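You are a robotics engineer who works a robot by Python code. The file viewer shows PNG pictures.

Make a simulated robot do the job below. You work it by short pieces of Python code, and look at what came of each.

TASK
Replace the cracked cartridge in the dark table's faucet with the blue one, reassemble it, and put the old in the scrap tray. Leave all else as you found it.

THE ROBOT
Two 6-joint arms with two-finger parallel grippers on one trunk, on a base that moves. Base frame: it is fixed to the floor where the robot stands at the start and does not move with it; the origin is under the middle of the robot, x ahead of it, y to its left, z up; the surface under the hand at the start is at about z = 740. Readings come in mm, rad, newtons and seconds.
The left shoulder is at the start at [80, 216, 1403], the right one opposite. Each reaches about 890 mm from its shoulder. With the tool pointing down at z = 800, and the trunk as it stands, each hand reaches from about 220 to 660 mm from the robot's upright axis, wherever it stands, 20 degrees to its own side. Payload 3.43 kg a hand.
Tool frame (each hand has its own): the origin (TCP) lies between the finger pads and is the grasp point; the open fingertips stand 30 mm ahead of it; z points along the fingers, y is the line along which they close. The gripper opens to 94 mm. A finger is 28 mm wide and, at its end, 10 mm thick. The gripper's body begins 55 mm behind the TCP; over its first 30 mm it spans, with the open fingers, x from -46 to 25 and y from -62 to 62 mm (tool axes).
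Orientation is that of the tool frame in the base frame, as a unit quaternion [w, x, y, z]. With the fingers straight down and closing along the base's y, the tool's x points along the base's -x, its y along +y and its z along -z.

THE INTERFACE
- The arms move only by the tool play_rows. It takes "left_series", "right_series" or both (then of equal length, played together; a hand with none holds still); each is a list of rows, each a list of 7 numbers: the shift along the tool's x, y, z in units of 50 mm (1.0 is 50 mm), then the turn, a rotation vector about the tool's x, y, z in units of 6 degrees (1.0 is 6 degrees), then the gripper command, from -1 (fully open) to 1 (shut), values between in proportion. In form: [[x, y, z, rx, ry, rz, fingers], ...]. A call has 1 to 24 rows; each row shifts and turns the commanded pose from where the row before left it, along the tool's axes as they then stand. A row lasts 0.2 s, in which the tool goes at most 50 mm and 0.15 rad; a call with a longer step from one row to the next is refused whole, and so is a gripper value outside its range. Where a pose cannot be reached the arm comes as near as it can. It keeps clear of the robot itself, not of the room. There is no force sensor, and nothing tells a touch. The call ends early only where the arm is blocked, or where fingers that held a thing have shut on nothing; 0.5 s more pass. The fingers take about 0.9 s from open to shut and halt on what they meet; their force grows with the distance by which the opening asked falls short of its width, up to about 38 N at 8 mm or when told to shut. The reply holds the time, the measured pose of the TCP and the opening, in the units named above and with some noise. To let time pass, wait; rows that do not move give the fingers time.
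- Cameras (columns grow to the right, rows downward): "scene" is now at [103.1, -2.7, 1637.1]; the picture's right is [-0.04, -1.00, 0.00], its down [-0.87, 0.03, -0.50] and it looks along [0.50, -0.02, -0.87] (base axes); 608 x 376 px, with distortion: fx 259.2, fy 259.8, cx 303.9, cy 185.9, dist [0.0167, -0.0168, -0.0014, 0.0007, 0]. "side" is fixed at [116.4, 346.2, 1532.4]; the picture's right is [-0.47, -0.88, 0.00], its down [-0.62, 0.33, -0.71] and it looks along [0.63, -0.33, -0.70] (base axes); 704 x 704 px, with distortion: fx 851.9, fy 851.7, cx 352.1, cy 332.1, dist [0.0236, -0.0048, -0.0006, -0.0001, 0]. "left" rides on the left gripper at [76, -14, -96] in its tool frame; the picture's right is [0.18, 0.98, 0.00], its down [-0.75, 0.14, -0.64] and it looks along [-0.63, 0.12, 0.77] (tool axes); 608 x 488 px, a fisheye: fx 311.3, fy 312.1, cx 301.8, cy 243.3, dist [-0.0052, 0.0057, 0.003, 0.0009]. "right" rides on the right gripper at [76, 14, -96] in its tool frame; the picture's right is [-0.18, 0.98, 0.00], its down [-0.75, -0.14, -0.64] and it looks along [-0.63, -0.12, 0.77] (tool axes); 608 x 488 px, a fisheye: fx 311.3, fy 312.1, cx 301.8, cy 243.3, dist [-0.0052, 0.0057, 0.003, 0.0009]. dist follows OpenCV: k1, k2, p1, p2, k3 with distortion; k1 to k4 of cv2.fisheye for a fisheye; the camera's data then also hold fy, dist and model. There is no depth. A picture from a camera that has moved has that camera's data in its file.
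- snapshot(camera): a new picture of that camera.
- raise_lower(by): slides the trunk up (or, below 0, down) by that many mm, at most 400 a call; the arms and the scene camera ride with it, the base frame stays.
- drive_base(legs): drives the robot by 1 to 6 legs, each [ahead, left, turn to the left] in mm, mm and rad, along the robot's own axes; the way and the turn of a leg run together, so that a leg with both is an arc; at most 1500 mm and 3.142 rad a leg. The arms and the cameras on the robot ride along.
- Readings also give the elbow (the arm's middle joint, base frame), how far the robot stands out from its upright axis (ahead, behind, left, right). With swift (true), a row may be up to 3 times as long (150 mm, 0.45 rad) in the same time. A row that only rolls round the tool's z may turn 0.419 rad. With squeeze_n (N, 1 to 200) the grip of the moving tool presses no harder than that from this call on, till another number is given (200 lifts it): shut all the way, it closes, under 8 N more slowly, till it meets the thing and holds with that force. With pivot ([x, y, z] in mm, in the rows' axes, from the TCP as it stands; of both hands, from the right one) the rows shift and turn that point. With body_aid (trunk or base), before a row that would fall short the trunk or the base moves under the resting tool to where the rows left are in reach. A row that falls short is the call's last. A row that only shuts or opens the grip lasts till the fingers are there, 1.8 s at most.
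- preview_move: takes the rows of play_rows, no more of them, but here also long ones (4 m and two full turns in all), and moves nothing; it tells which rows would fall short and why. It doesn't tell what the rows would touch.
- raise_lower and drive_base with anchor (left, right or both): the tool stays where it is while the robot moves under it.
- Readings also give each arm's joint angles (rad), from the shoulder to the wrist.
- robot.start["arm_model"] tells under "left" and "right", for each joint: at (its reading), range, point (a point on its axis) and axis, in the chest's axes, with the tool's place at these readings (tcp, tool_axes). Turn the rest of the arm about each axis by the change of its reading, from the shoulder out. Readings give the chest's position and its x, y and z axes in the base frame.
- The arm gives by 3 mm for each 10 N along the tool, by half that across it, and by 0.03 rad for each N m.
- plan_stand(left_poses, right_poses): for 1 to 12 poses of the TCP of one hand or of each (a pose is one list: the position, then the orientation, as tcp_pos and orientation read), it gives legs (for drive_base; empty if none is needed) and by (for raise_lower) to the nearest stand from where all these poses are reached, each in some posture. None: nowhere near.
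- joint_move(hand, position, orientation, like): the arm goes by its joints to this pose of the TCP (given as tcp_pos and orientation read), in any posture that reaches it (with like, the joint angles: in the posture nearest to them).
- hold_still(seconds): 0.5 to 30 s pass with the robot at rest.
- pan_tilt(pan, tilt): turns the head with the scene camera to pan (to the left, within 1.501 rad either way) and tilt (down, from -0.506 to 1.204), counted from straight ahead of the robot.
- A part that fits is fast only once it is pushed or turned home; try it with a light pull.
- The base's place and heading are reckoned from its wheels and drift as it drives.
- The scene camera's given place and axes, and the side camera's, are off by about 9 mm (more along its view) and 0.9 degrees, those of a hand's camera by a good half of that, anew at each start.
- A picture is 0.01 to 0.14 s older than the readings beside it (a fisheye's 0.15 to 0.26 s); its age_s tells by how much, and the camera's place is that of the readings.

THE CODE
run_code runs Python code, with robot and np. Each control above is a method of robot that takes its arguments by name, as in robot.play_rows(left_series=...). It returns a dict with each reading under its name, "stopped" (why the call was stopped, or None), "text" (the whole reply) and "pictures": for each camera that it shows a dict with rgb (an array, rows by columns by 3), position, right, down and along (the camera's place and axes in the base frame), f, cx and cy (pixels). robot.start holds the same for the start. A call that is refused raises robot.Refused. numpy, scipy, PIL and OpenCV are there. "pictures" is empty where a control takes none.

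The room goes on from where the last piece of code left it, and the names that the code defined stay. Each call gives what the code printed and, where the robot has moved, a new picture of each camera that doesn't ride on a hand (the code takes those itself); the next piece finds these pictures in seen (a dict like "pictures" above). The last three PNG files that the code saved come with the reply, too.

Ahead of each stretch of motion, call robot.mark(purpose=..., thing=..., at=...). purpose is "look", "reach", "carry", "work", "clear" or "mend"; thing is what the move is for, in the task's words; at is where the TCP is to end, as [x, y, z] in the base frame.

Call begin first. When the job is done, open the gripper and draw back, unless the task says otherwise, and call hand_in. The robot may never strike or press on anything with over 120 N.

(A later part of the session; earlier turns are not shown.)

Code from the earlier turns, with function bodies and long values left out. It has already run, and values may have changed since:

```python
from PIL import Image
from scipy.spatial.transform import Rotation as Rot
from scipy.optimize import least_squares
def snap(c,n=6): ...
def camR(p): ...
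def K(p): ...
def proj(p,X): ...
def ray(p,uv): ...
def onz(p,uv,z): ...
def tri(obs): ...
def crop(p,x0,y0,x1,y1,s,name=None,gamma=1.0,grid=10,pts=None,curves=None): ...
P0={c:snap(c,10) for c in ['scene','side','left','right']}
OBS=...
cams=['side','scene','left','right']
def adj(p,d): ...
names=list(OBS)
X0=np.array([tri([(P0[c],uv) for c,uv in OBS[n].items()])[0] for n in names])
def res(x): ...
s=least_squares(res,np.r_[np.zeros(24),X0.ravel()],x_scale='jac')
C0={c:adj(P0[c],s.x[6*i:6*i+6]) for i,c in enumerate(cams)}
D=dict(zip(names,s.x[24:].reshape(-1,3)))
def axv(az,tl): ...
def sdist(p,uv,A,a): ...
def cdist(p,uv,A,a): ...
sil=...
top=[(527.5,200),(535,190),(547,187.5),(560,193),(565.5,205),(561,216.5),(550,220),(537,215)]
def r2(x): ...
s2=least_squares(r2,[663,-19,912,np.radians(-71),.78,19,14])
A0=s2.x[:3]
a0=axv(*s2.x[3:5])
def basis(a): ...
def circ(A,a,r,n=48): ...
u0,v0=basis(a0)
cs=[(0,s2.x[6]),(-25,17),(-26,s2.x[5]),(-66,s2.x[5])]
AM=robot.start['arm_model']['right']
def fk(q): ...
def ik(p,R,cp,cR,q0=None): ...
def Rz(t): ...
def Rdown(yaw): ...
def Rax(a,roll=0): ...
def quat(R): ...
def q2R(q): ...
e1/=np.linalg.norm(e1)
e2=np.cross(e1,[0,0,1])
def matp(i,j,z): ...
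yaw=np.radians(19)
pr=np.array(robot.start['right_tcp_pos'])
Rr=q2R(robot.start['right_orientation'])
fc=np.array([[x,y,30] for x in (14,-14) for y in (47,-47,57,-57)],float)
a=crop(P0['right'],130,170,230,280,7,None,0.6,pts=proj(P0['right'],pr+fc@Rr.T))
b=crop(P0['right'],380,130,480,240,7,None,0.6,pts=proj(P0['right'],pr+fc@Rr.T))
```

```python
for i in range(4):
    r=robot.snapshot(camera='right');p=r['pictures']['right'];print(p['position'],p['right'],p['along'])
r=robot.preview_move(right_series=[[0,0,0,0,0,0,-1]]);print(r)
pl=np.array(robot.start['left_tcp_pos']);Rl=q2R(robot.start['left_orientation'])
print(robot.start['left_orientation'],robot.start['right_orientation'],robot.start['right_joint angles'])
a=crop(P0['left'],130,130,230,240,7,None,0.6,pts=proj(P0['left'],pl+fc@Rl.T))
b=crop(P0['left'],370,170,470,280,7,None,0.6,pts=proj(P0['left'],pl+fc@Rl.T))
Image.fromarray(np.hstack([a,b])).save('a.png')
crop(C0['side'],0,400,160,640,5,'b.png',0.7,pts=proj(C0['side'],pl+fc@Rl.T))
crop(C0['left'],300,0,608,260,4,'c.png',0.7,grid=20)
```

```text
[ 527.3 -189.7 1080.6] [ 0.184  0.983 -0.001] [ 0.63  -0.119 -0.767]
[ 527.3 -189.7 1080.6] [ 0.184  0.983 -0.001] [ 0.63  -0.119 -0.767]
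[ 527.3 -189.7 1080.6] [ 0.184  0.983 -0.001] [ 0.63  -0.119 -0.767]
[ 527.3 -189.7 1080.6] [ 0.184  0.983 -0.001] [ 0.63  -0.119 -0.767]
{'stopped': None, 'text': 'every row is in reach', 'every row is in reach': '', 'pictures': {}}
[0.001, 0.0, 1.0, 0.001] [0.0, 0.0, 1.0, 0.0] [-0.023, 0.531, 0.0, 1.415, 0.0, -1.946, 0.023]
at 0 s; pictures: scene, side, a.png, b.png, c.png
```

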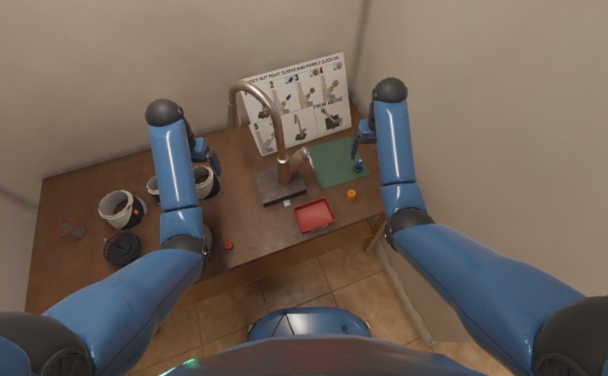

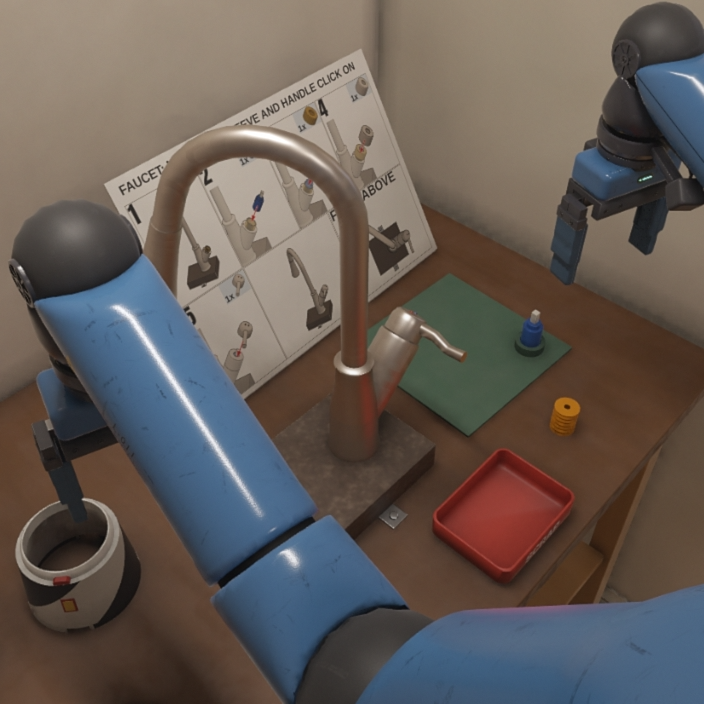

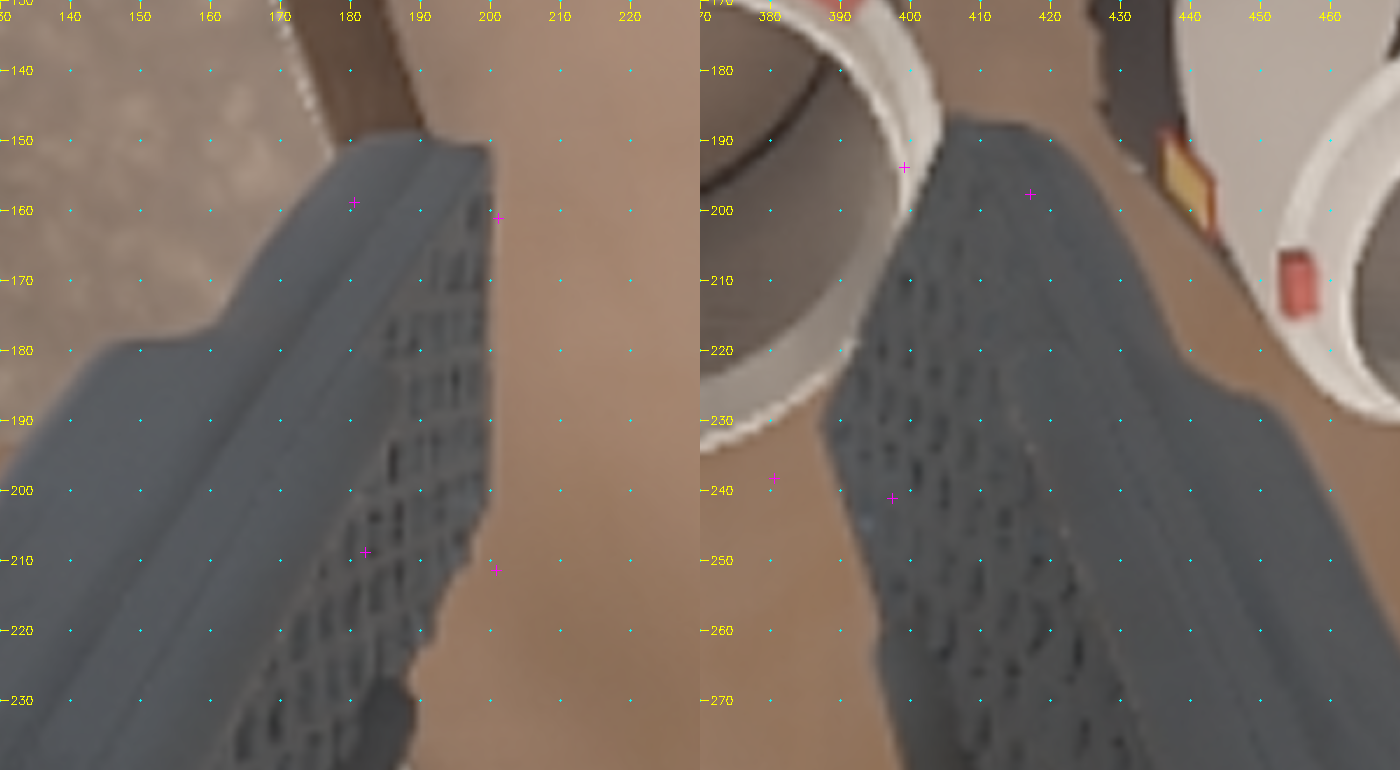

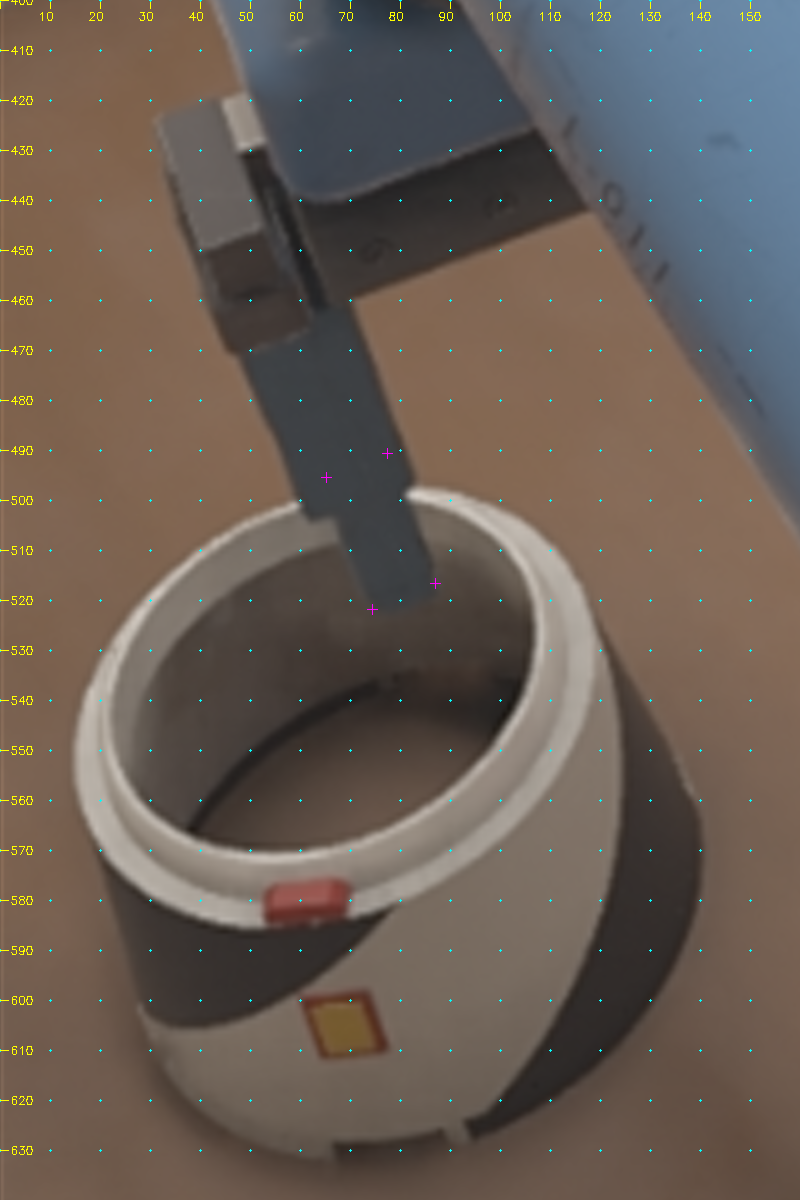

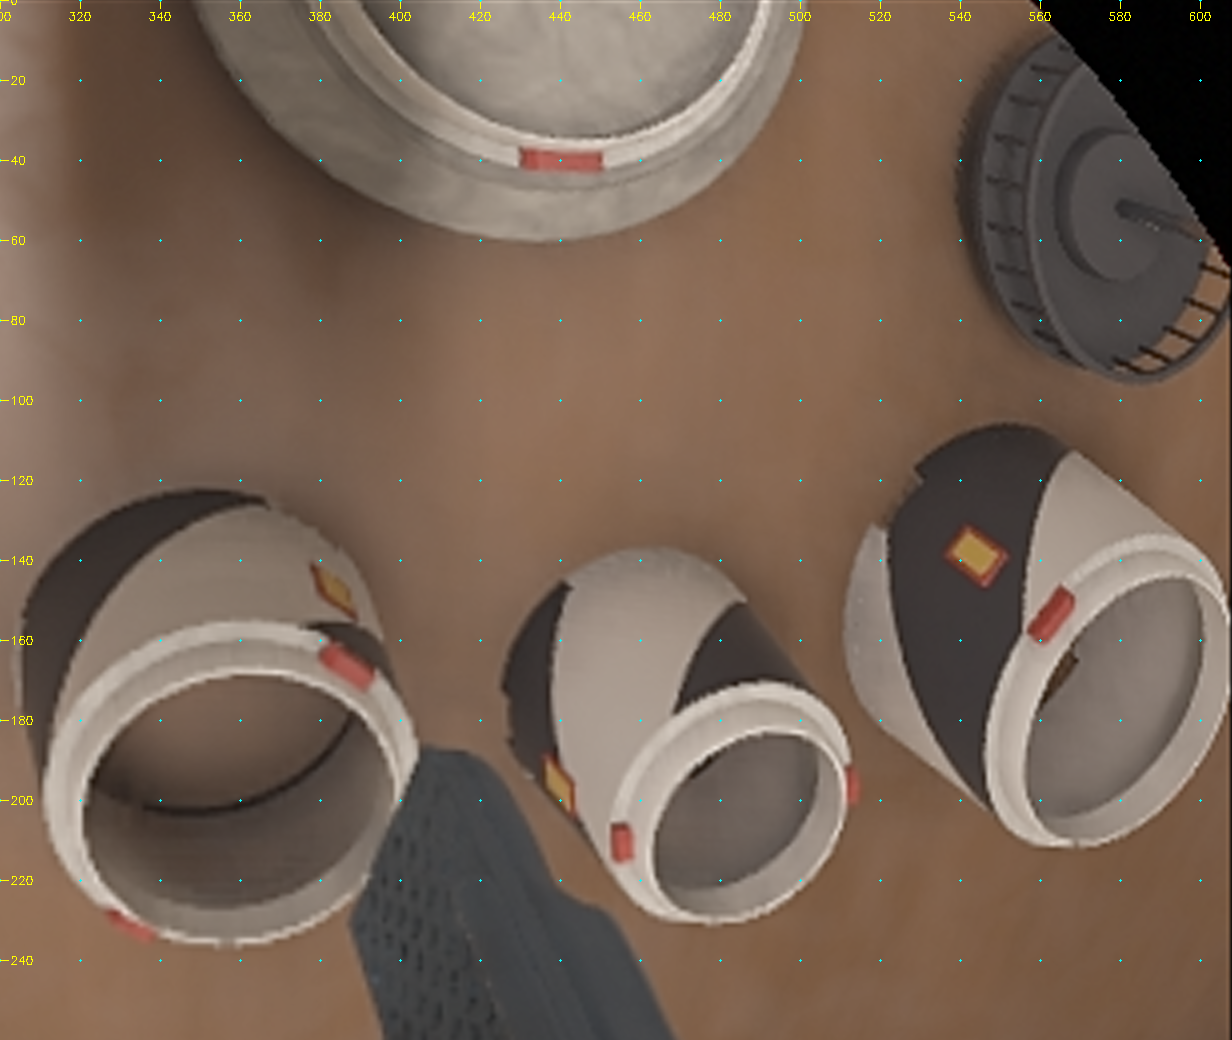

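```python
def orth(R): u,s,vt=np.linalg.svd(R); return u@vt
def mount(sy):
    # nominal camera axes in the tool frame
    c=np.array([76.,14*sy,-96]); r=np.array([-0.1842*sy,0.9829,0]); al=np.array([-0.6308,-0.1182*sy,0.7669]); return c,orth(np.stack([r,np.cross(al,r),al],1))
MT={'right':mount(1),'left':mount(-1)}
def toolpose(p,h='right'):
    c,Rm=MT[h]; R=camR(p)@Rm.T; return p['position']-R@c,R
print(toolpose(P0['right']),toolpose(P0['left'],'left'))
V={c+'0':(c,P0[c]) for c in cams}
OB={n:{c+'0':uv for c,uv in o.items()} for n,o in OBS.items()}
OB.update({'y1':{'side0':(69,604.7),'left0':(383.5,147.7)},'r1':{'side0':(61.3,579.5),'left0':(386.5,166.5)},'y3':{'left0':(544.3,139),'scene0':(135.7,211.3)},'r3':{'left0':(563,153.5),'scene0':(128.3,207)},'rod':{'left0':(580.5,51.7),'scene0':(122.3,247.7)}})
TR0=toolpose(P0['right']);TL0=toolpose(P0['left'],'left')
FO=[('right0',TR0,94,1,1,(398.2,148.2)),('right0',TR0,94,-1,1,(398.8,203.2)),('right0',TR0,94,1,-1,(186.2,183.8)),('right0',TR0,94,-1,-1,(205.8,229)),
('left0',TL0,94,1,-1,(200.2,150.7)),('left0',TL0,94,-1,-1,(200.3,202.3)),('left0',TL0,94,1,1,(405,186.3)),('left0',TL0,94,-1,1,(387.2,230.7)),
('side0',TR0,94,1,1,(573,282)),('side0',TR0,94,1,-1,(645,254.8)),('side0',TR0,94,-1,-1,(627.8,240.7)),('side0',TL0,94,1,1,(88,518))]
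def BA(verbose=True):
    global D,CAL,C,FP,ODO
    names=list(OB)
    X0=np.array([D[n] if n in D else tri([(V[v][1],uv) for v,uv in OB[n].items()])[0] for n in names])
    def views(x):
        C={}
        for v,(c,p) in V.items():
            i=cams.index(c); q=adj(p,x[6*i:6*i+6])
            if v.endswith('0') and c!='side':
                Q=Rz(x[29]); q['position']=Q@(q['position']-[600,0,0])+[600+x[27],x[28],0]
                for k in('right','down','along'): q[k]=Q@q[k]
            C[v]=q
        return C
    def res(x,lab=None):
        r=[];C=views(x)
        for i,c in enumerate(cams):
            d=x[6*i:6*i+6]; s=1 if i<2 else .6
            r+=list(d[:3]/(np.array([5,5,9])*s))+list(d[3:]/(0.009*s))
        w,dg,L=x[24:27]; r+=[(w-14)/.5,dg/.5,(L-30)/.5,x[27]/5,x[28]/5,x[29]/.01]
        X=x[30:].reshape(-1,3); D=dict(zip(names,X))
        for n in names:
            for v,uv in OB[n].items():
                e=proj(C[v],D[n])[0]-uv; r+=list(e/0.5)
                if lab is not None: lab.append((n,v,e))
        for v,(p,R),g,sx,sy,uv in FO:
            Y=p+R@[sx*w,sy*(g/2+dg),L]
            if v.endswith('0'): Y=Rz(x[29])@(Y-[600,0,0])+[600+x[27],x[28],0]
            e=proj(C[v],Y)[0]-uv; r+=list(e/0.5)
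            if lab is not None: lab.append((f'finger{sx}{sy}',v,e))
        r+=[(D['matA'][2]-D['matB'][2])/.3,(D['matA'][2]-D['matC'][2])/.3,(D['bTNR'][2]-D['bTNL'][2])/.3,(D['bTNR'][2]-D['bTFR'][2])/.3,(D['bBNR'][2]-D['bBNL'][2])/.3,(D['matA'][2]-D['bBNL'][2]-2)/1]
        if len(V)==4: r+=[x[27]*10,x[28]*10,x[29]*1e4]
        return np.array(r)
    s=least_squares(res,np.r_[np.zeros(24),14,0,30,0,0,0,X0.ravel()],x_scale='jac',loss='soft_l1',f_scale=2)
    C=views(s.x);CAL={c:s.x[6*i:6*i+6] for i,c in enumerate(cams)};FP=s.x[24:27];ODO=s.x[27:30]
    D=dict(zip(names,s.x[30:].reshape(-1,3)))
    sd=np.sqrt(np.diag(np.linalg.inv(s.jac.T@s.jac)))
    if verbose:
        print('cost',s.cost,'fing',FP,'odo',ODO)
        for i,c in enumerate(cams): print(c,CAL[c][:3],np.degrees(CAL[c][3:]),'+-',sd[6*i:6*i+3],np.degrees(sd[6*i+3:6*i+6]))
        for i,n in enumerate(names): print(n,D[n],'+-',sd[30+3*i:33+3*i])
        lab=[];res(s.x,lab);print([(n,v,e.round(1).tolist()) for n,v,e in lab if np.linalg.norm(e)>1.0])
BA()
print('rod top',[ (z,proj(C['scene0'],np.r_[D['rod'][:2],z])) for z in (830,850,870,890)])
print('base front',onz(C['scene0'],(300,307),300),onz(C['scene0'],(368,335),300))
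```

```text
(array([ 603.262, -203.766,  984.579]), array([[-1.   ,  0.   , -0.   ],
       [ 0.   ,  1.   , -0.001],
       [ 0.   , -0.001, -1.   ]])) (array([555.824, 311.18 , 984.81 ]), array([[-1.   ,  0.   ,  0.001],
       [ 0.   ,  1.   ,  0.001],
       [-0.001,  0.001, -1.   ]]))
cost 25.284518620937 fing [13.613  0.455 29.942] odo [ 0.001 -0.001 -0.   ]
side [-1.233  2.818 -2.954] [ 0.006 -0.162 -0.185] +- [2.671 2.239 1.264] [0.155 0.171 0.079]
scene [-3.859 -3.987 24.073] [ 0.035 -1.11  -0.238] +- [4.158 4.112 3.437] [0.248 0.24  0.154]
left [0.801 1.958 4.093] [ 0.037 -0.209 -0.146] +- [0.43  0.595 1.004] [0.188 0.147 0.08 ]
right [3.737 0.76  9.144] [-0.392  0.179 -0.498] +- [0.505 0.575 0.96 ] [0.184 0.177 0.088]
matA [606.573 -64.449 738.977] +- [1.023 0.687 1.441]
matB [ 666.782 -264.164  738.989] +- [1.202 1.038 1.473]
matC [ 866.654 -202.866  738.987] +- [1.985 1.137 1.476]
spool [ 568.437 -172.184  772.538] +- [0.861 0.619 1.439]
stem [ 694.27  -215.317  799.523] +- [1.371 0.87  1.881]
bolt [551.349  68.259 740.751] +- [0.989 0.64  1.457]
bTNR [591.483  -6.303 773.424] +- [0.914 0.643 1.274]
bBNR [590.93   -6.476 737.134] +- [1.089 0.687 1.467]
bTFR [722.049  38.405 773.361] +- [1.247 0.895 1.297]
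bTNL [535.671 152.056 773.425] +- [0.92  0.711 1.306]
bBNL [535.425 152.589 737.177] +- [1.018 0.708 1.471]
blue [669.867 -19.448 904.461] +- [0.731 0.602 1.05 ]
red [667.715 -12.148 911.366] +- [0.719 0.607 1.04 ]
lever [594.59  -32.685 899.584] +- [0.632 0.592 0.958]
ring [637.536  72.235 903.365] +- [1.296 0.996 1.586]
y1 [586.48  403.093 780.113] +- [1.523 0.868 2.754]
r1 [593.022 400.424 814.094] +- [1.437 0.822 2.455]
y3 [513.168 601.134 781.063] +- [1.564 6.905 7.074]
r3 [514.722 608.275 813.437] +- [1.495 6.73  6.087]
rod [387.627 619.224 763.467] +- [1.773 5.11  5.294]
[('finger-11', 'right0', [-0.1, -1.3])]
rod top [(830, array([[109.266, 241.569]])), (850, array([[104.971, 239.538]])), (870, array([[100.492, 237.416]])), (890, array([[ 95.815, 235.197]]))]
base front [230.414  35.533 300.   ] [ 111.658 -260.843  300.   ]
at 0 s; pictures: none, as the robot has not moved
```

```python
def fitaxis0():
    def r2(x):
        A=x[:3];a=axv(x[3],x[4]);r=[]
        for c in sil:
            for uv in sil[c]: r.append(abs(sdist(C[c+'0'],uv,A,a))-x[5])
        for uv in top: r.append(cdist(C['right0'],uv,A,a)-x[6])
        r+=list(proj(C['side0'],A)[0]-[412,313.7])
        n=np.cross(a,[0,0,1]);n/=np.linalg.norm(n); r.append((D['ring']-A)@n)
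        return r
    s2=least_squares(r2,[663,-19,912,np.radians(-71),.78,19,14]);print(s2.x,np.degrees(s2.x[3:5]))
    return s2.x[:3],axv(*s2.x[3:5])
A0,a0=fitaxis0()
for th,bx,by,dz in [(0.30,120,-100,0),(0.30,135,-90,0)]:
    cR=Rz(th);cp=np.array([bx,by,1402+dz])+cR@[-10,1,0]
    print(th,bx,by,dz,'hand',np.array([bx,by,0])+cR@[594,-204,985])
    for n,p,R in [('handle',A0+8*a0,Rax(a0)),('back',A0+60*a0,Rax(a0)),('nut',A0-25*a0,Rax(a0)),('blue',matp(40,170,45),Rdown(yaw)),('m1',matp(35,85,35),Rdown(yaw)),('m1up',matp(35,85,150),Rdown(yaw)),('m2',matp(95,85,35),Rdown(yaw)),('m3',matp(155,85,35),Rdown(yaw)),('m4',matp(110,160,35),Rdown(yaw)),('tray',np.array([495,-33,800.]),Rdown(yaw)),('trayup',np.array([495,-33,900.]),Rdown(yaw))]:
        print('  ',n,p,*ik(p,R,cp,cR))
```

```text
[667.561 -14.163 906.698  -1.24    0.776  23.407  16.843] [-71.021  44.446]
0.3 120 -100 0 hand [ 747.756 -119.35   985.   ]
   handle [669.383 -19.46  912.409] [ 0.029  0.366  0.     1.262  0.777 -1.655 -0.002] 7.211561670743143e-13
   back [681.225 -53.893 949.532] [ 0.104  0.377  0.     1.362  0.79  -1.786  0.023] 7.321938047795218e-13
   nut [661.867   2.392 888.85 ] [-0.018  0.371  0.     1.181  0.776 -1.567 -0.022] 2.9006907362077652e-12
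   blue [ 693.785 -215.756  783.981] [ 0.146  0.288  0.     1.157 -0.    -1.446 -0.178] 9.336660126182084e-13
   m1 [ 664.545 -135.788  773.98 ] [-0.044  0.268  0.     1.154 -0.    -1.422  0.013] 4.848911690032511e-13
   m1up [ 664.545 -135.788  888.98 ] [-0.044  0.241  0.     1.554 -0.    -1.796  0.013] 1.9206649421766691e-13
   m2 [ 722.009 -118.528  773.986] [-0.038  0.495  0.     0.8   -0.    -1.295  0.006] 1.2119603010938158e-13
   m3 [ 779.473 -101.268  773.991] [-0.033  0.814  0.     0.218  0.    -0.988  0.002] 14.218555146017435
   m4 [ 757.949 -186.043  773.987] [ 0.109  0.583  0.     0.645 -0.    -1.229 -0.14 ] 1.9393660623709776e-13
   tray [495. -33. 800.] [-0.499 -0.011  0.     1.589  0.    -1.579  0.467] 2.6382702312221574e-13
   trayup [495. -33. 900.] [-0.499  0.003  0.     1.889  0.    -1.892  0.467] 9.731235952459494e-14
0.3 135 -90 0 hand [ 762.756 -109.35   985.   ]
   handle [669.383 -19.46  912.409] [ 0.041  0.313  0.     1.341  0.779 -1.682  0.007] 7.3678315314595e-13
   back [681.225 -53.893 949.532] [ 0.119  0.328  0.     1.436  0.794 -1.813  0.031] 3.0914227046067103e-13
   nut [661.867   2.392 888.85 ] [-0.008  0.315  0.     1.265  0.776 -1.594 -0.01 ] 2.2791502147999637e-12
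   blue [ 693.785 -215.756  783.981] [ 0.164  0.236  0.     1.232 -0.    -1.467 -0.196] 6.215013532647855e-13
   m1 [ 664.545 -135.788  773.98 ] [-0.034  0.212  0.     1.232 -0.    -1.444  0.003] 1.2711410976568204e-13
   m1up [ 664.545 -135.788  888.98 ] [-0.034  0.193  0.     1.621 -0.    -1.813  0.003] 1.8511069922190386e-13
   m2 [ 722.009 -118.528  773.986] [-0.029  0.421  0.     0.923 -0.    -1.344 -0.003] 4.404198715003039e-11
   m3 [ 779.473 -101.268  773.991] [-0.025  0.804  0.     0.218  0.    -1.012 -0.007] 3.4243314978187183
   m4 [ 757.949 -186.043  773.987] [ 0.122  0.497  0.     0.796 -0.    -1.294 -0.154] 2.287518449700202e-13
   tray [495. -33. 800.] [-0.51  -0.059  0.     1.642  0.    -1.583  0.478] 2.205003993373219e-13
   trayup [495. -33. 900.] [-0.51  -0.045  0.     1.941  0.    -1.896  0.478] 1.5178074371231854e-13
at 0 s; pictures: none, as the robot has not moved
```

```python
robot.mark(purpose='reach',thing='faucet handle',at=[762,-119,985])
r=robot.drive_base(legs=[[110,-118,0.30]])
print(r['text'])
P1={c:snap(c,8) for c in ['scene','side','left','right']}
print(P1['side']['position'],toolpose(P1['right']))
crop(P1['right'],100,0,608,330,3,'a.png',0.8,grid=20,pts=proj(adj(P1['right'],CAL['right']),np.array(list(D.values()))))
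```

```text
clock: 1.9
left_tcp_pos: [560.9, 365.2, 985.3]
left_orientation: [0.002, -0.152, 0.988, 0.0]
left_finger_gap: 94.0
left_joint angles: [0.197, 0.428, 0.0, 1.583, 0.0, -2.009, -0.197]
left_elbow: [300.9, 219.6, 1088.8]
right_tcp_pos: [759.2, -114.8, 987.9]
right_orientation: [0.001, -0.151, 0.989, 0.0]
right_finger_gap: 94.3
right_joint angles: [-0.023, 0.529, 0.0, 1.417, 0.0, -1.946, 0.023]
right_elbow: [470.0, -211.4, 1105.7]
trunk travel left (down, up): [-734.0, 106.0]
robot x, y, heading: [125.5, -101.4, 0.299]
stands out: [648.0, 404.0, 374.0, 371.0]
chest position: [121.5, -98.4, 1402.2]
chest axes: [[0.9544, 0.2985, 0.0016], [-0.2985, 0.9544, -0.0018], [-0.0021, 0.0012, 1.0]]
head pan, tilt: [-0.037, 1.051]
[ 116.4  346.2 1532.4] (array([ 758.57 , -113.395,  986.703]), array([[-0.954, -0.299,  0.002],
       [-0.299,  0.954, -0.002],
       [-0.001, -0.003, -1.   ]]))
at 2 s; pictures: scene, side, a.png
```

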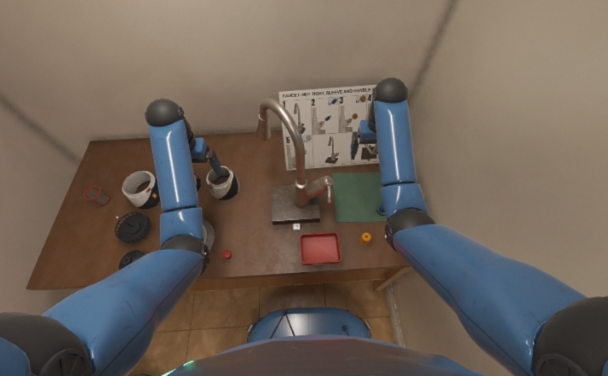

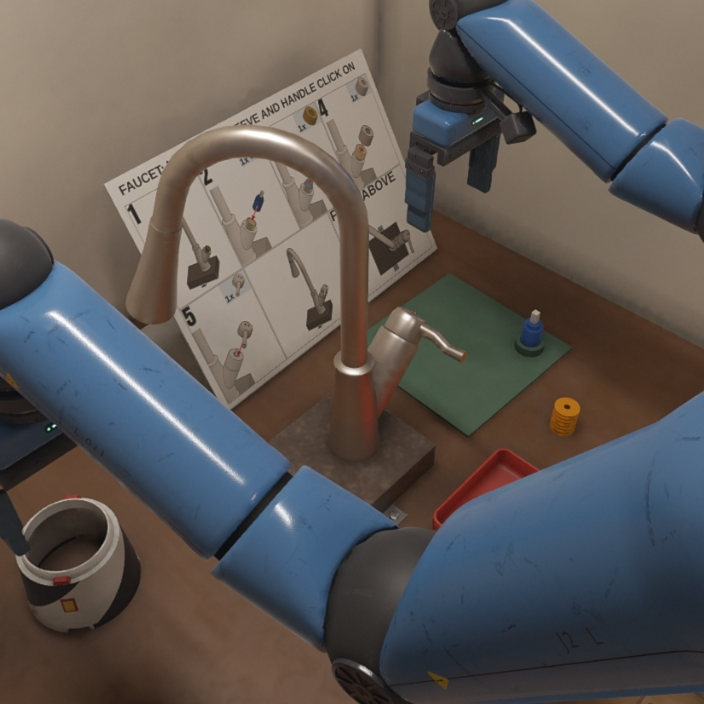

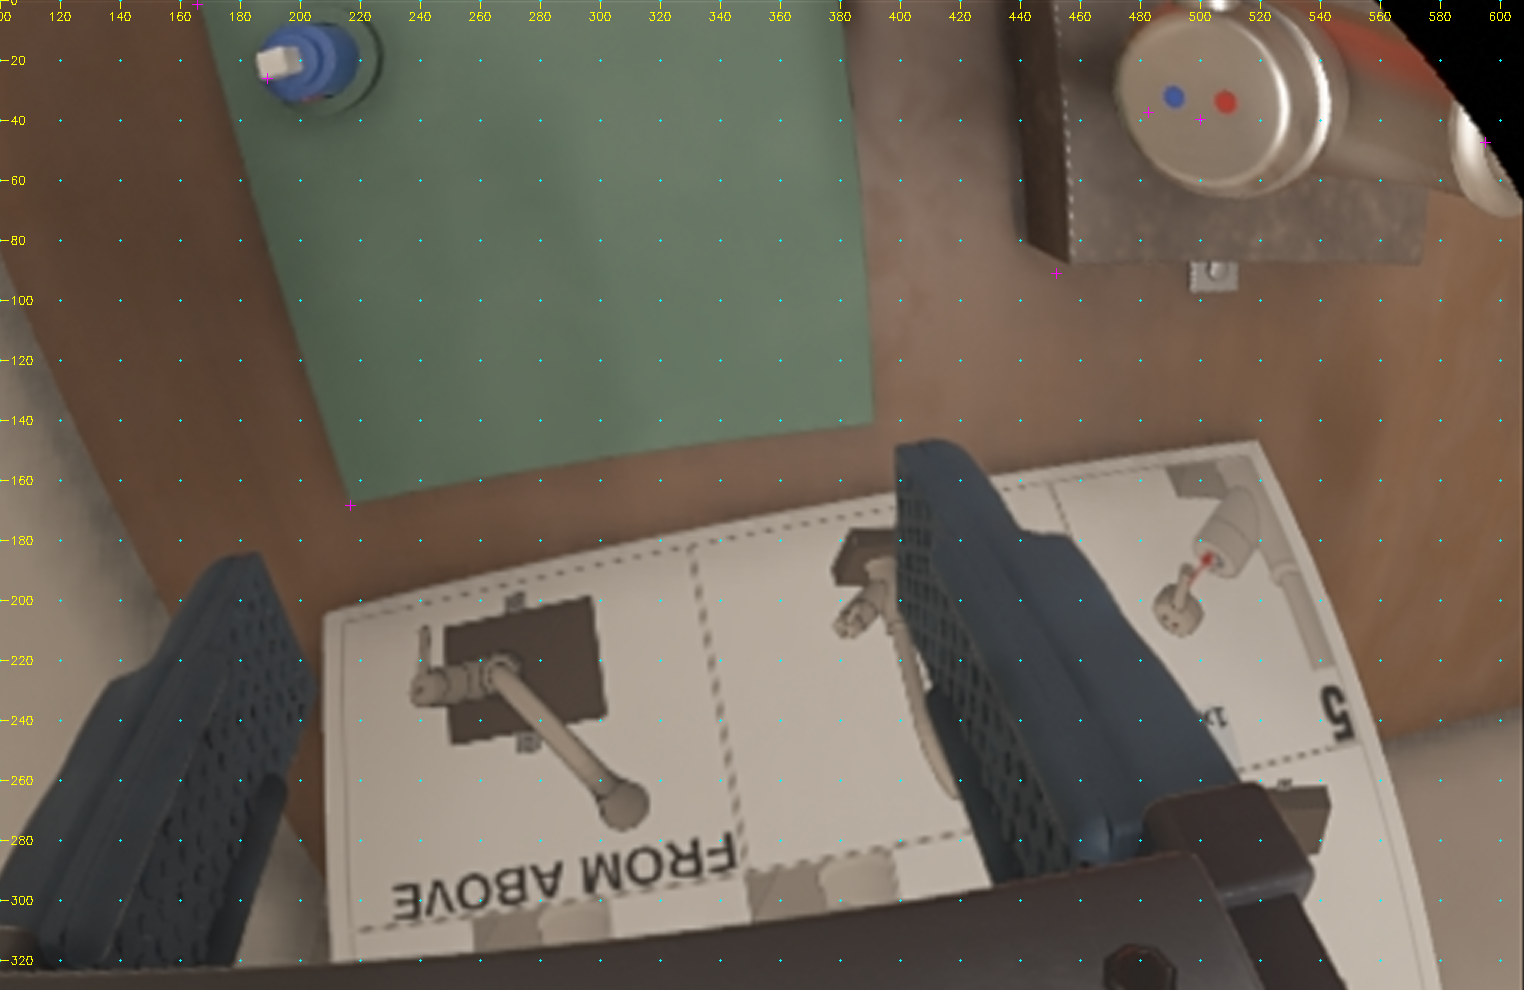

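```python
a=crop(P1['right'],175,0,240,50,11,None,0.7)
b=crop(P1['right'],460,0,560,77,7.15,None,0.8)
Image.fromarray(np.hstack([a,b])).save('a.png')
crop(P1['side'],390,130,520,260,8,'b.png',0.7)
crop(P1['scene'],260,150,400,275,8,'c.png',0.7)
```

```text
at 2 s; pictures: a.png, b.png, c.png
```

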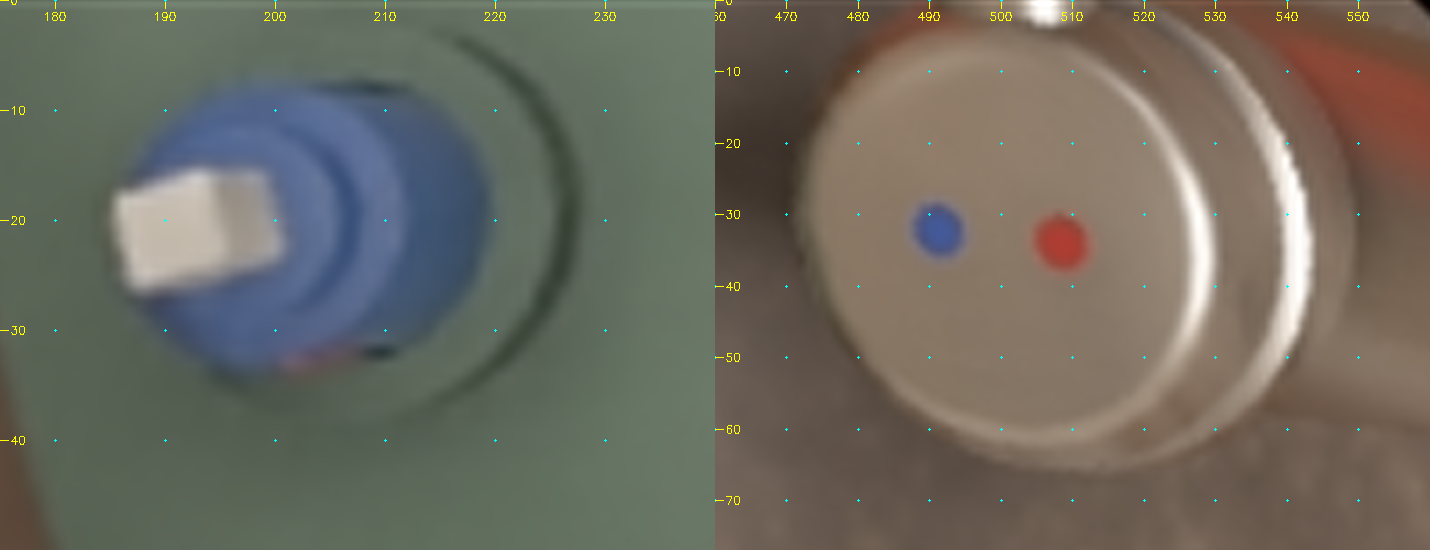

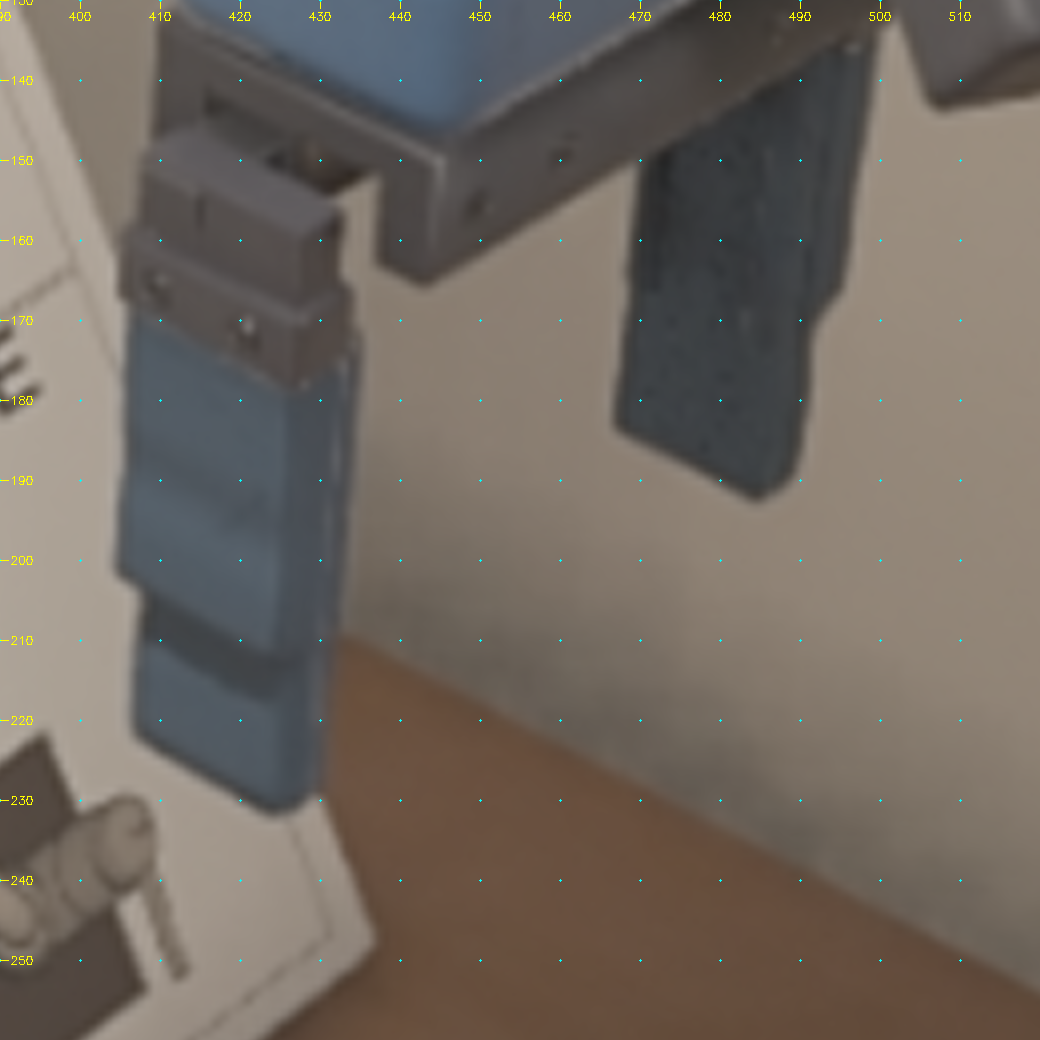

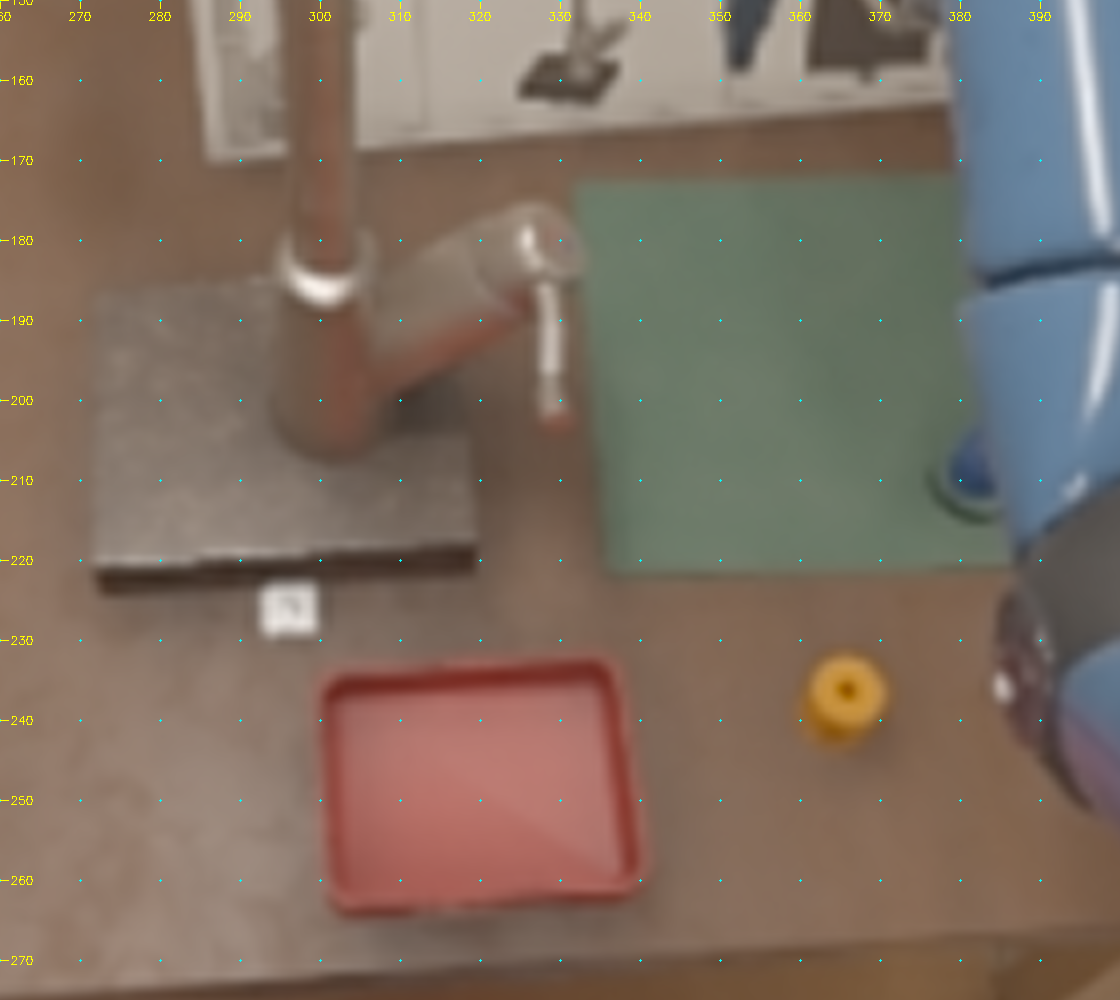

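```python
V['right1']=('right',P1['right']);V['scene1']=('scene',P1['scene']);V['side1']=('side',P1['side'])
def addobs(v,d):
    for n,uv in d.items(): OB.setdefault(n,{})[v]=uv
addobs('right1',{'stem':(190.5,21.0),'blue':(491.3,32.2),'red':(508.5,33.9),'matC':(217.3,167.5),'matD':(391.3,140.7),'bTFR':(457.3,87.8),'bTFL':(574,87.7),'cardBR':(207.7,204.3),'cardBL':(519.3,146.5)})
addobs('left0',{'matD':(87,231.8)})
addobs('side0',{'cardBR':(437.2,248),'cardBL':(229.5,408.5)})
addobs('scene0',{'cardBR':(351.7,126),'cardBL':(261,156),'bTFL':(253,172.5)})
addobs('scene1',{'matA':(335.8,221.8),'matD':(331.6,173),'spool':(365.9,236.2),'bolt':(296,226),'bTNR':(319.6,217.8),'bTNL':(271.4,220.8),'bTFL':(271.8,186.5),'lever':(329.3,203),'cardBL':(285.8,170.3)})
TR1=toolpose(P1['right'])
FO+=[('side1',TR1,94,1,-1,(484.7,193)),('side1',TR1,94,-1,-1,(466.6,183.6)),('side1',TR1,94,1,1,(430.3,229))]
BA()
```

```text
cost 59.824075600982766 fing [13.746  0.652 29.862] odo [-3.825  2.13   0.003]
side [ 5.337 12.733 -8.136] [ 0.529 -0.606 -0.081] +- [2.514 2.295 1.278] [0.142 0.152 0.111]
scene [-6.624  1.537 26.67 ] [ 0.472 -1.008 -0.156] +- [3.73  3.364 2.591] [0.207 0.22  0.122]
left [0.968 1.05  3.035] [-0.414 -0.247 -0.237] +- [0.422 0.589 0.944] [0.184 0.144 0.077]
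right [ 2.614 -0.362  8.186] [-0.939  0.596 -0.395] +- [0.47  0.549 0.874] [0.169 0.164 0.08 ]
matA [604.16  -61.467 741.447] +- [0.891 0.686 1.323]
matB [ 665.169 -260.425  741.477] +- [1.085 0.932 1.357]
matC [ 866.247 -199.333  741.53 ] +- [1.508 1.008 1.354]
spool [ 566.458 -169.451  773.843] +- [0.823 0.702 1.393]
stem [ 691.226 -211.662  802.982] +- [0.753 0.585 1.333]
bolt [548.551  70.887 742.557] +- [0.948 0.715 1.367]
bTNR [588.394  -3.516 776.07 ] +- [0.824 0.66  1.15 ]
bBNR [588.353  -3.618 739.283] +- [1.002 0.718 1.363]
bTFR [718.332  42.813 776.225] +- [0.984 0.742 1.167]
bTNL [532.358 154.744 776.048] +- [0.974 0.837 1.183]
bBNL [532.228 155.023 739.338] +- [1.078 0.839 1.365]
blue [665.078 -16.473 907.495] +- [0.562 0.435 0.913]
red [662.614  -9.483 914.449] +- [0.565 0.46  0.905]
lever [590.606 -30.242 900.988] +- [0.658 0.64  0.914]
ring [633.576  74.641 905.007] +- [1.343 1.01  1.516]
y1 [582.855 405.543 780.731] +- [1.94  0.994 2.76 ]
r1 [589.171 402.886 814.67 ] +- [1.889 0.952 2.49 ]
y3 [508.005 598.376 786.064] +- [2.048 5.518 5.894]
r3 [509.29  605.639 817.78 ] +- [2.007 5.357 5.079]
rod [384.114 616.892 766.636] +- [2.19  4.038 4.423]
matD [802.952   0.638 743.456] +- [1.232 0.723 1.742]
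bTFL [661.369 197.638 781.491] +- [1.134 1.683 2.138]
cardBR [ 923.052 -214.592  740.522] +- [3.075 1.821 3.567]
cardBL [764.453 175.042 752.259] +- [1.274 0.72  1.506]
[('bTFR', 'right1', [-1.0, 0.2]), ('cardBL', 'scene0', [0.8, -0.7]), ('finger-11', 'right0', [-0.2, -1.4]), ('finger1-1', 'side1', [0.4, -1.0]), ('finger-1-1', 'side1', [0.1, -1.1]), ('finger11', 'side1', [0.0, -1.0])]
at 2 s; pictures: none, as the robot has not moved
```

```python
del OB['cardBL']['side0']
BA(False)
A0,a0=fitaxis0()
a0=axv(np.radians(-70.6),np.radians(45))
from scipy.spatial.transform import Slerp
from scipy.interpolate import PchipInterpolator
def gcmd(gap): return float(np.clip(1-2*gap/94.,-1,1))
def meas():
    return toolpose(robot.snapshot(camera='right')['pictures']['right'])
ST={'p':None,'R':None,'g':-1.0}
ST['p'],ST['R']=meas()
def rows_from(poses,gs,start=None):
    p,R=start if start is not None else (ST['p'],ST['R']);rows=[]
    for (q,Q),g in zip(poses,gs):
        rows.append([*map(float,R.T@(q-p)/50),*map(float,np.degrees(Rot.from_matrix(R.T@Q).as_rotvec())/6),float(g)]);p,R=q,Q
    return rows
def seg(p0,R0,p1,R1,n,ease=False):
    rv=Rot.from_matrix(R0.T@R1).as_rotvec();out=[]
    for i in range(1,n+1):
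        t=i/n
        if ease: t=0.5*t+0.5*t*t*(3-2*t)
        out.append((p0+(p1-p0)*t,R0@Rot.from_rotvec(rv*t).as_matrix()))
    return out
def report(r):
    p,R=meas()
    print('t',r['clock'],'stopped',r['stopped'],'gap',r['right_finger_gap'],'tcp',p,'err(tool)',ST['R'].T@(p-ST['p']),'rot',np.degrees(Rot.from_matrix(ST['R'].T@R).as_rotvec()),'| read err',ST['R'].T@(np.array(r['right_tcp_pos'])-ST['p']),'q',r['right_joint angles'],'chest',r['chest position'])
def play(poses,gs=None,start=None,**kw):
    global LAST
    if gs is None: gs=ST['g']
    if np.isscalar(gs): gs=[gs]*len(poses)
    rows=rows_from(poses,gs,start)
    r=robot.play_rows(right_series=rows,**kw);LAST=r
    ST['p'],ST['R']=poses[-1];ST['g']=gs[-1]
    report(r);return r
def prev(poses):
    print(robot.preview_move(right_series=rows_from(poses,[ST['g']]*len(poses)))['text'])
tgt=A0+60*a0
ps=seg(ST['p'],ST['R'],tgt,Rax(a0),9,True)
prev(ps)
robot.mark(purpose='reach',thing='faucet handle',at=(A0+8*a0).tolist())
r=play(ps,list(np.linspace(-1,gcmd(62),10)[1:]))
print(r['text'])
P2={c:snap(c,8) for c in ['side','right']}
crop(P2['right'],0,0,608,400,2.5,'a.png',0.8,grid=20,pts=proj(adj(P2['right'],CAL['right']),np.array(list(D.values()))))
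```

```text
[663.399 -11.349 908.897  -1.241   0.778  23.379  16.875] [-71.132  44.566]
every row is in reach
t 4.0 stopped None gap 62.4 tcp [680.206 -53.313 951.05 ] err(tool) [-1.915 -2.129 -1.742] rot [-0.038 -0.139  0.465] | read err [-2.213 -2.899 -2.301] q [0.106, 0.335, 0.0, 1.426, 0.805, -1.805, 0.042] chest [124.6, -100.5, 1402.8]
clock: 4.0
left_tcp_pos: [565.1, 363.2, 985.2]
left_orientation: [-0.001, -0.15, 0.989, 0.001]
left_finger_gap: 94.0
left_joint angles: [0.197, 0.428, 0.0, 1.583, 0.0, -2.009, -0.197]
left_elbow: [298.5, 217.1, 1086.9]
right_tcp_pos: [680.8, -54.1, 950.9]
right_orientation: [-0.066, -0.152, 0.911, 0.377]
right_finger_gap: 62.4
right_joint angles: [0.106, 0.335, 0.0, 1.426, 0.805, -1.805, 0.042]
right_elbow: [413.3, -253.8, 1075.4]
right joints allow a turn about the tool's z of: [2.967, -2.967]
trunk travel left (down, up): [-734.0, 106.0]
robot x, y, heading: [125.8, -101.6, 0.297]
stands out: [605.0, 404.0, 373.0, 371.0]
chest position: [124.6, -100.5, 1402.8]
chest axes: [[0.9546, 0.2978, -0.0003], [-0.2978, 0.9546, 0.0], [0.0003, 0.0001, 1.0]]
head pan, tilt: [-0.037, 1.051]
at 4 s; pictures: scene, side, a.png
```

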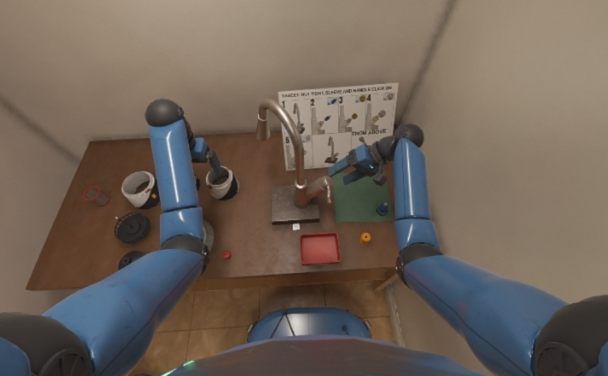

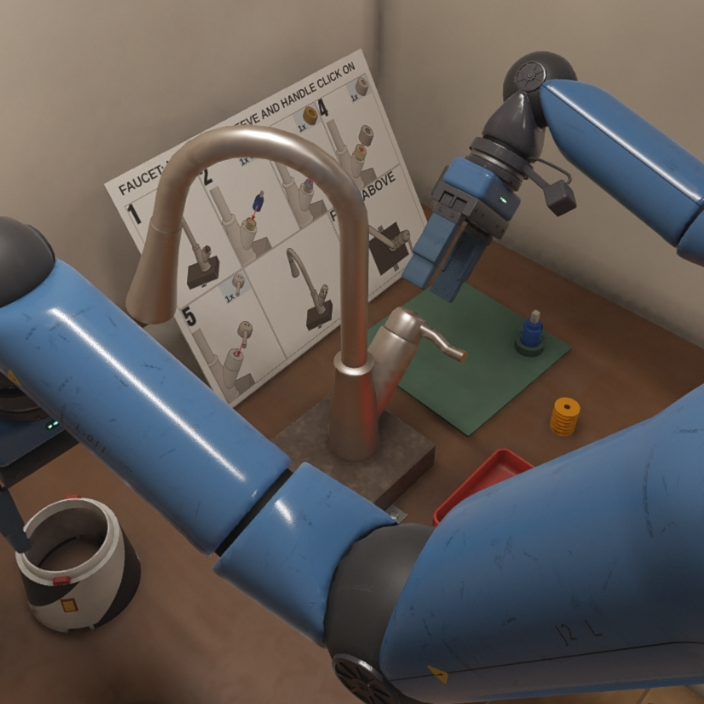

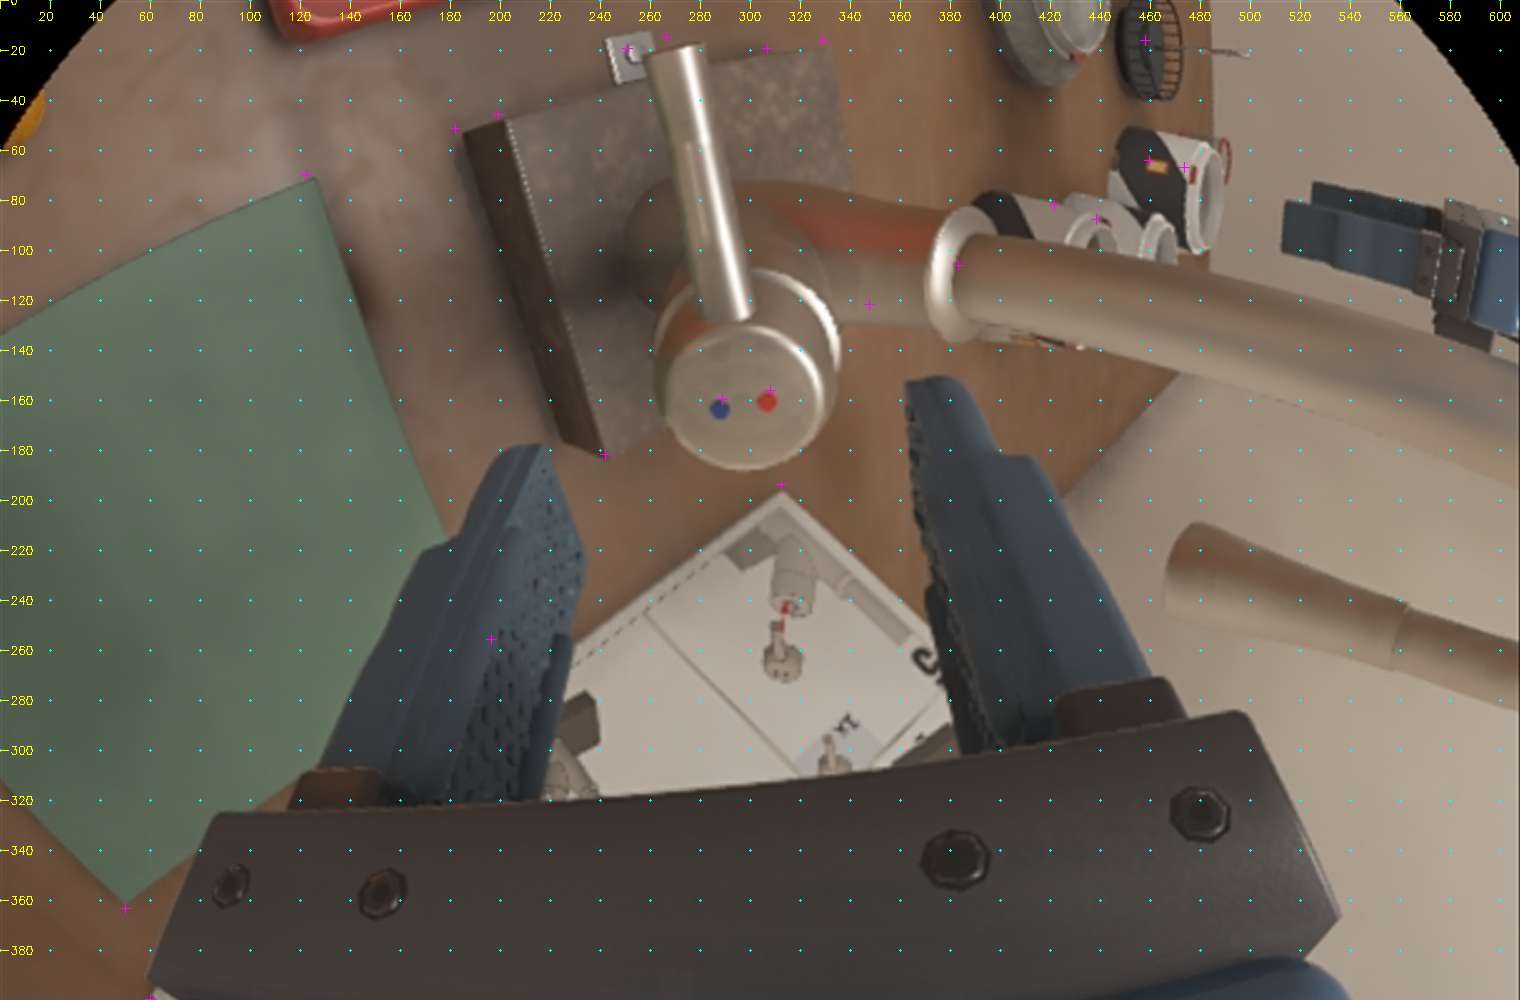

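```python
print(toolpose(P2['right'])[0])
P2={c:snap(c,8) for c in ['side','right','scene']}
print(toolpose(P2['right'])[0],ST['p'])
crop(P2['right'],170,10,400,240,6,'a.png',0.7,grid=10)
crop(P2['side'],370,220,490,370,8,'b.png',0.7)
a=crop(P2['right'],100,50,150,100,8,None,0.7);b=crop(P2['right'],25,330,75,380,8,None,0.7);c=crop(P2['right'],440,45,490,95,8,None,0.7)
d=crop(P2['scene'],260,160,410,250,8,None,0.7)
Image.fromarray(np.vstack([np.hstack([a,b,c]),d])).save('c.png')
```

```text
[680.206 -53.313 951.05 ]
[680.206 -53.313 951.05 ] [677.491 -51.367 951.323]
at 4 s; pictures: a.png, b.png, c.png
```

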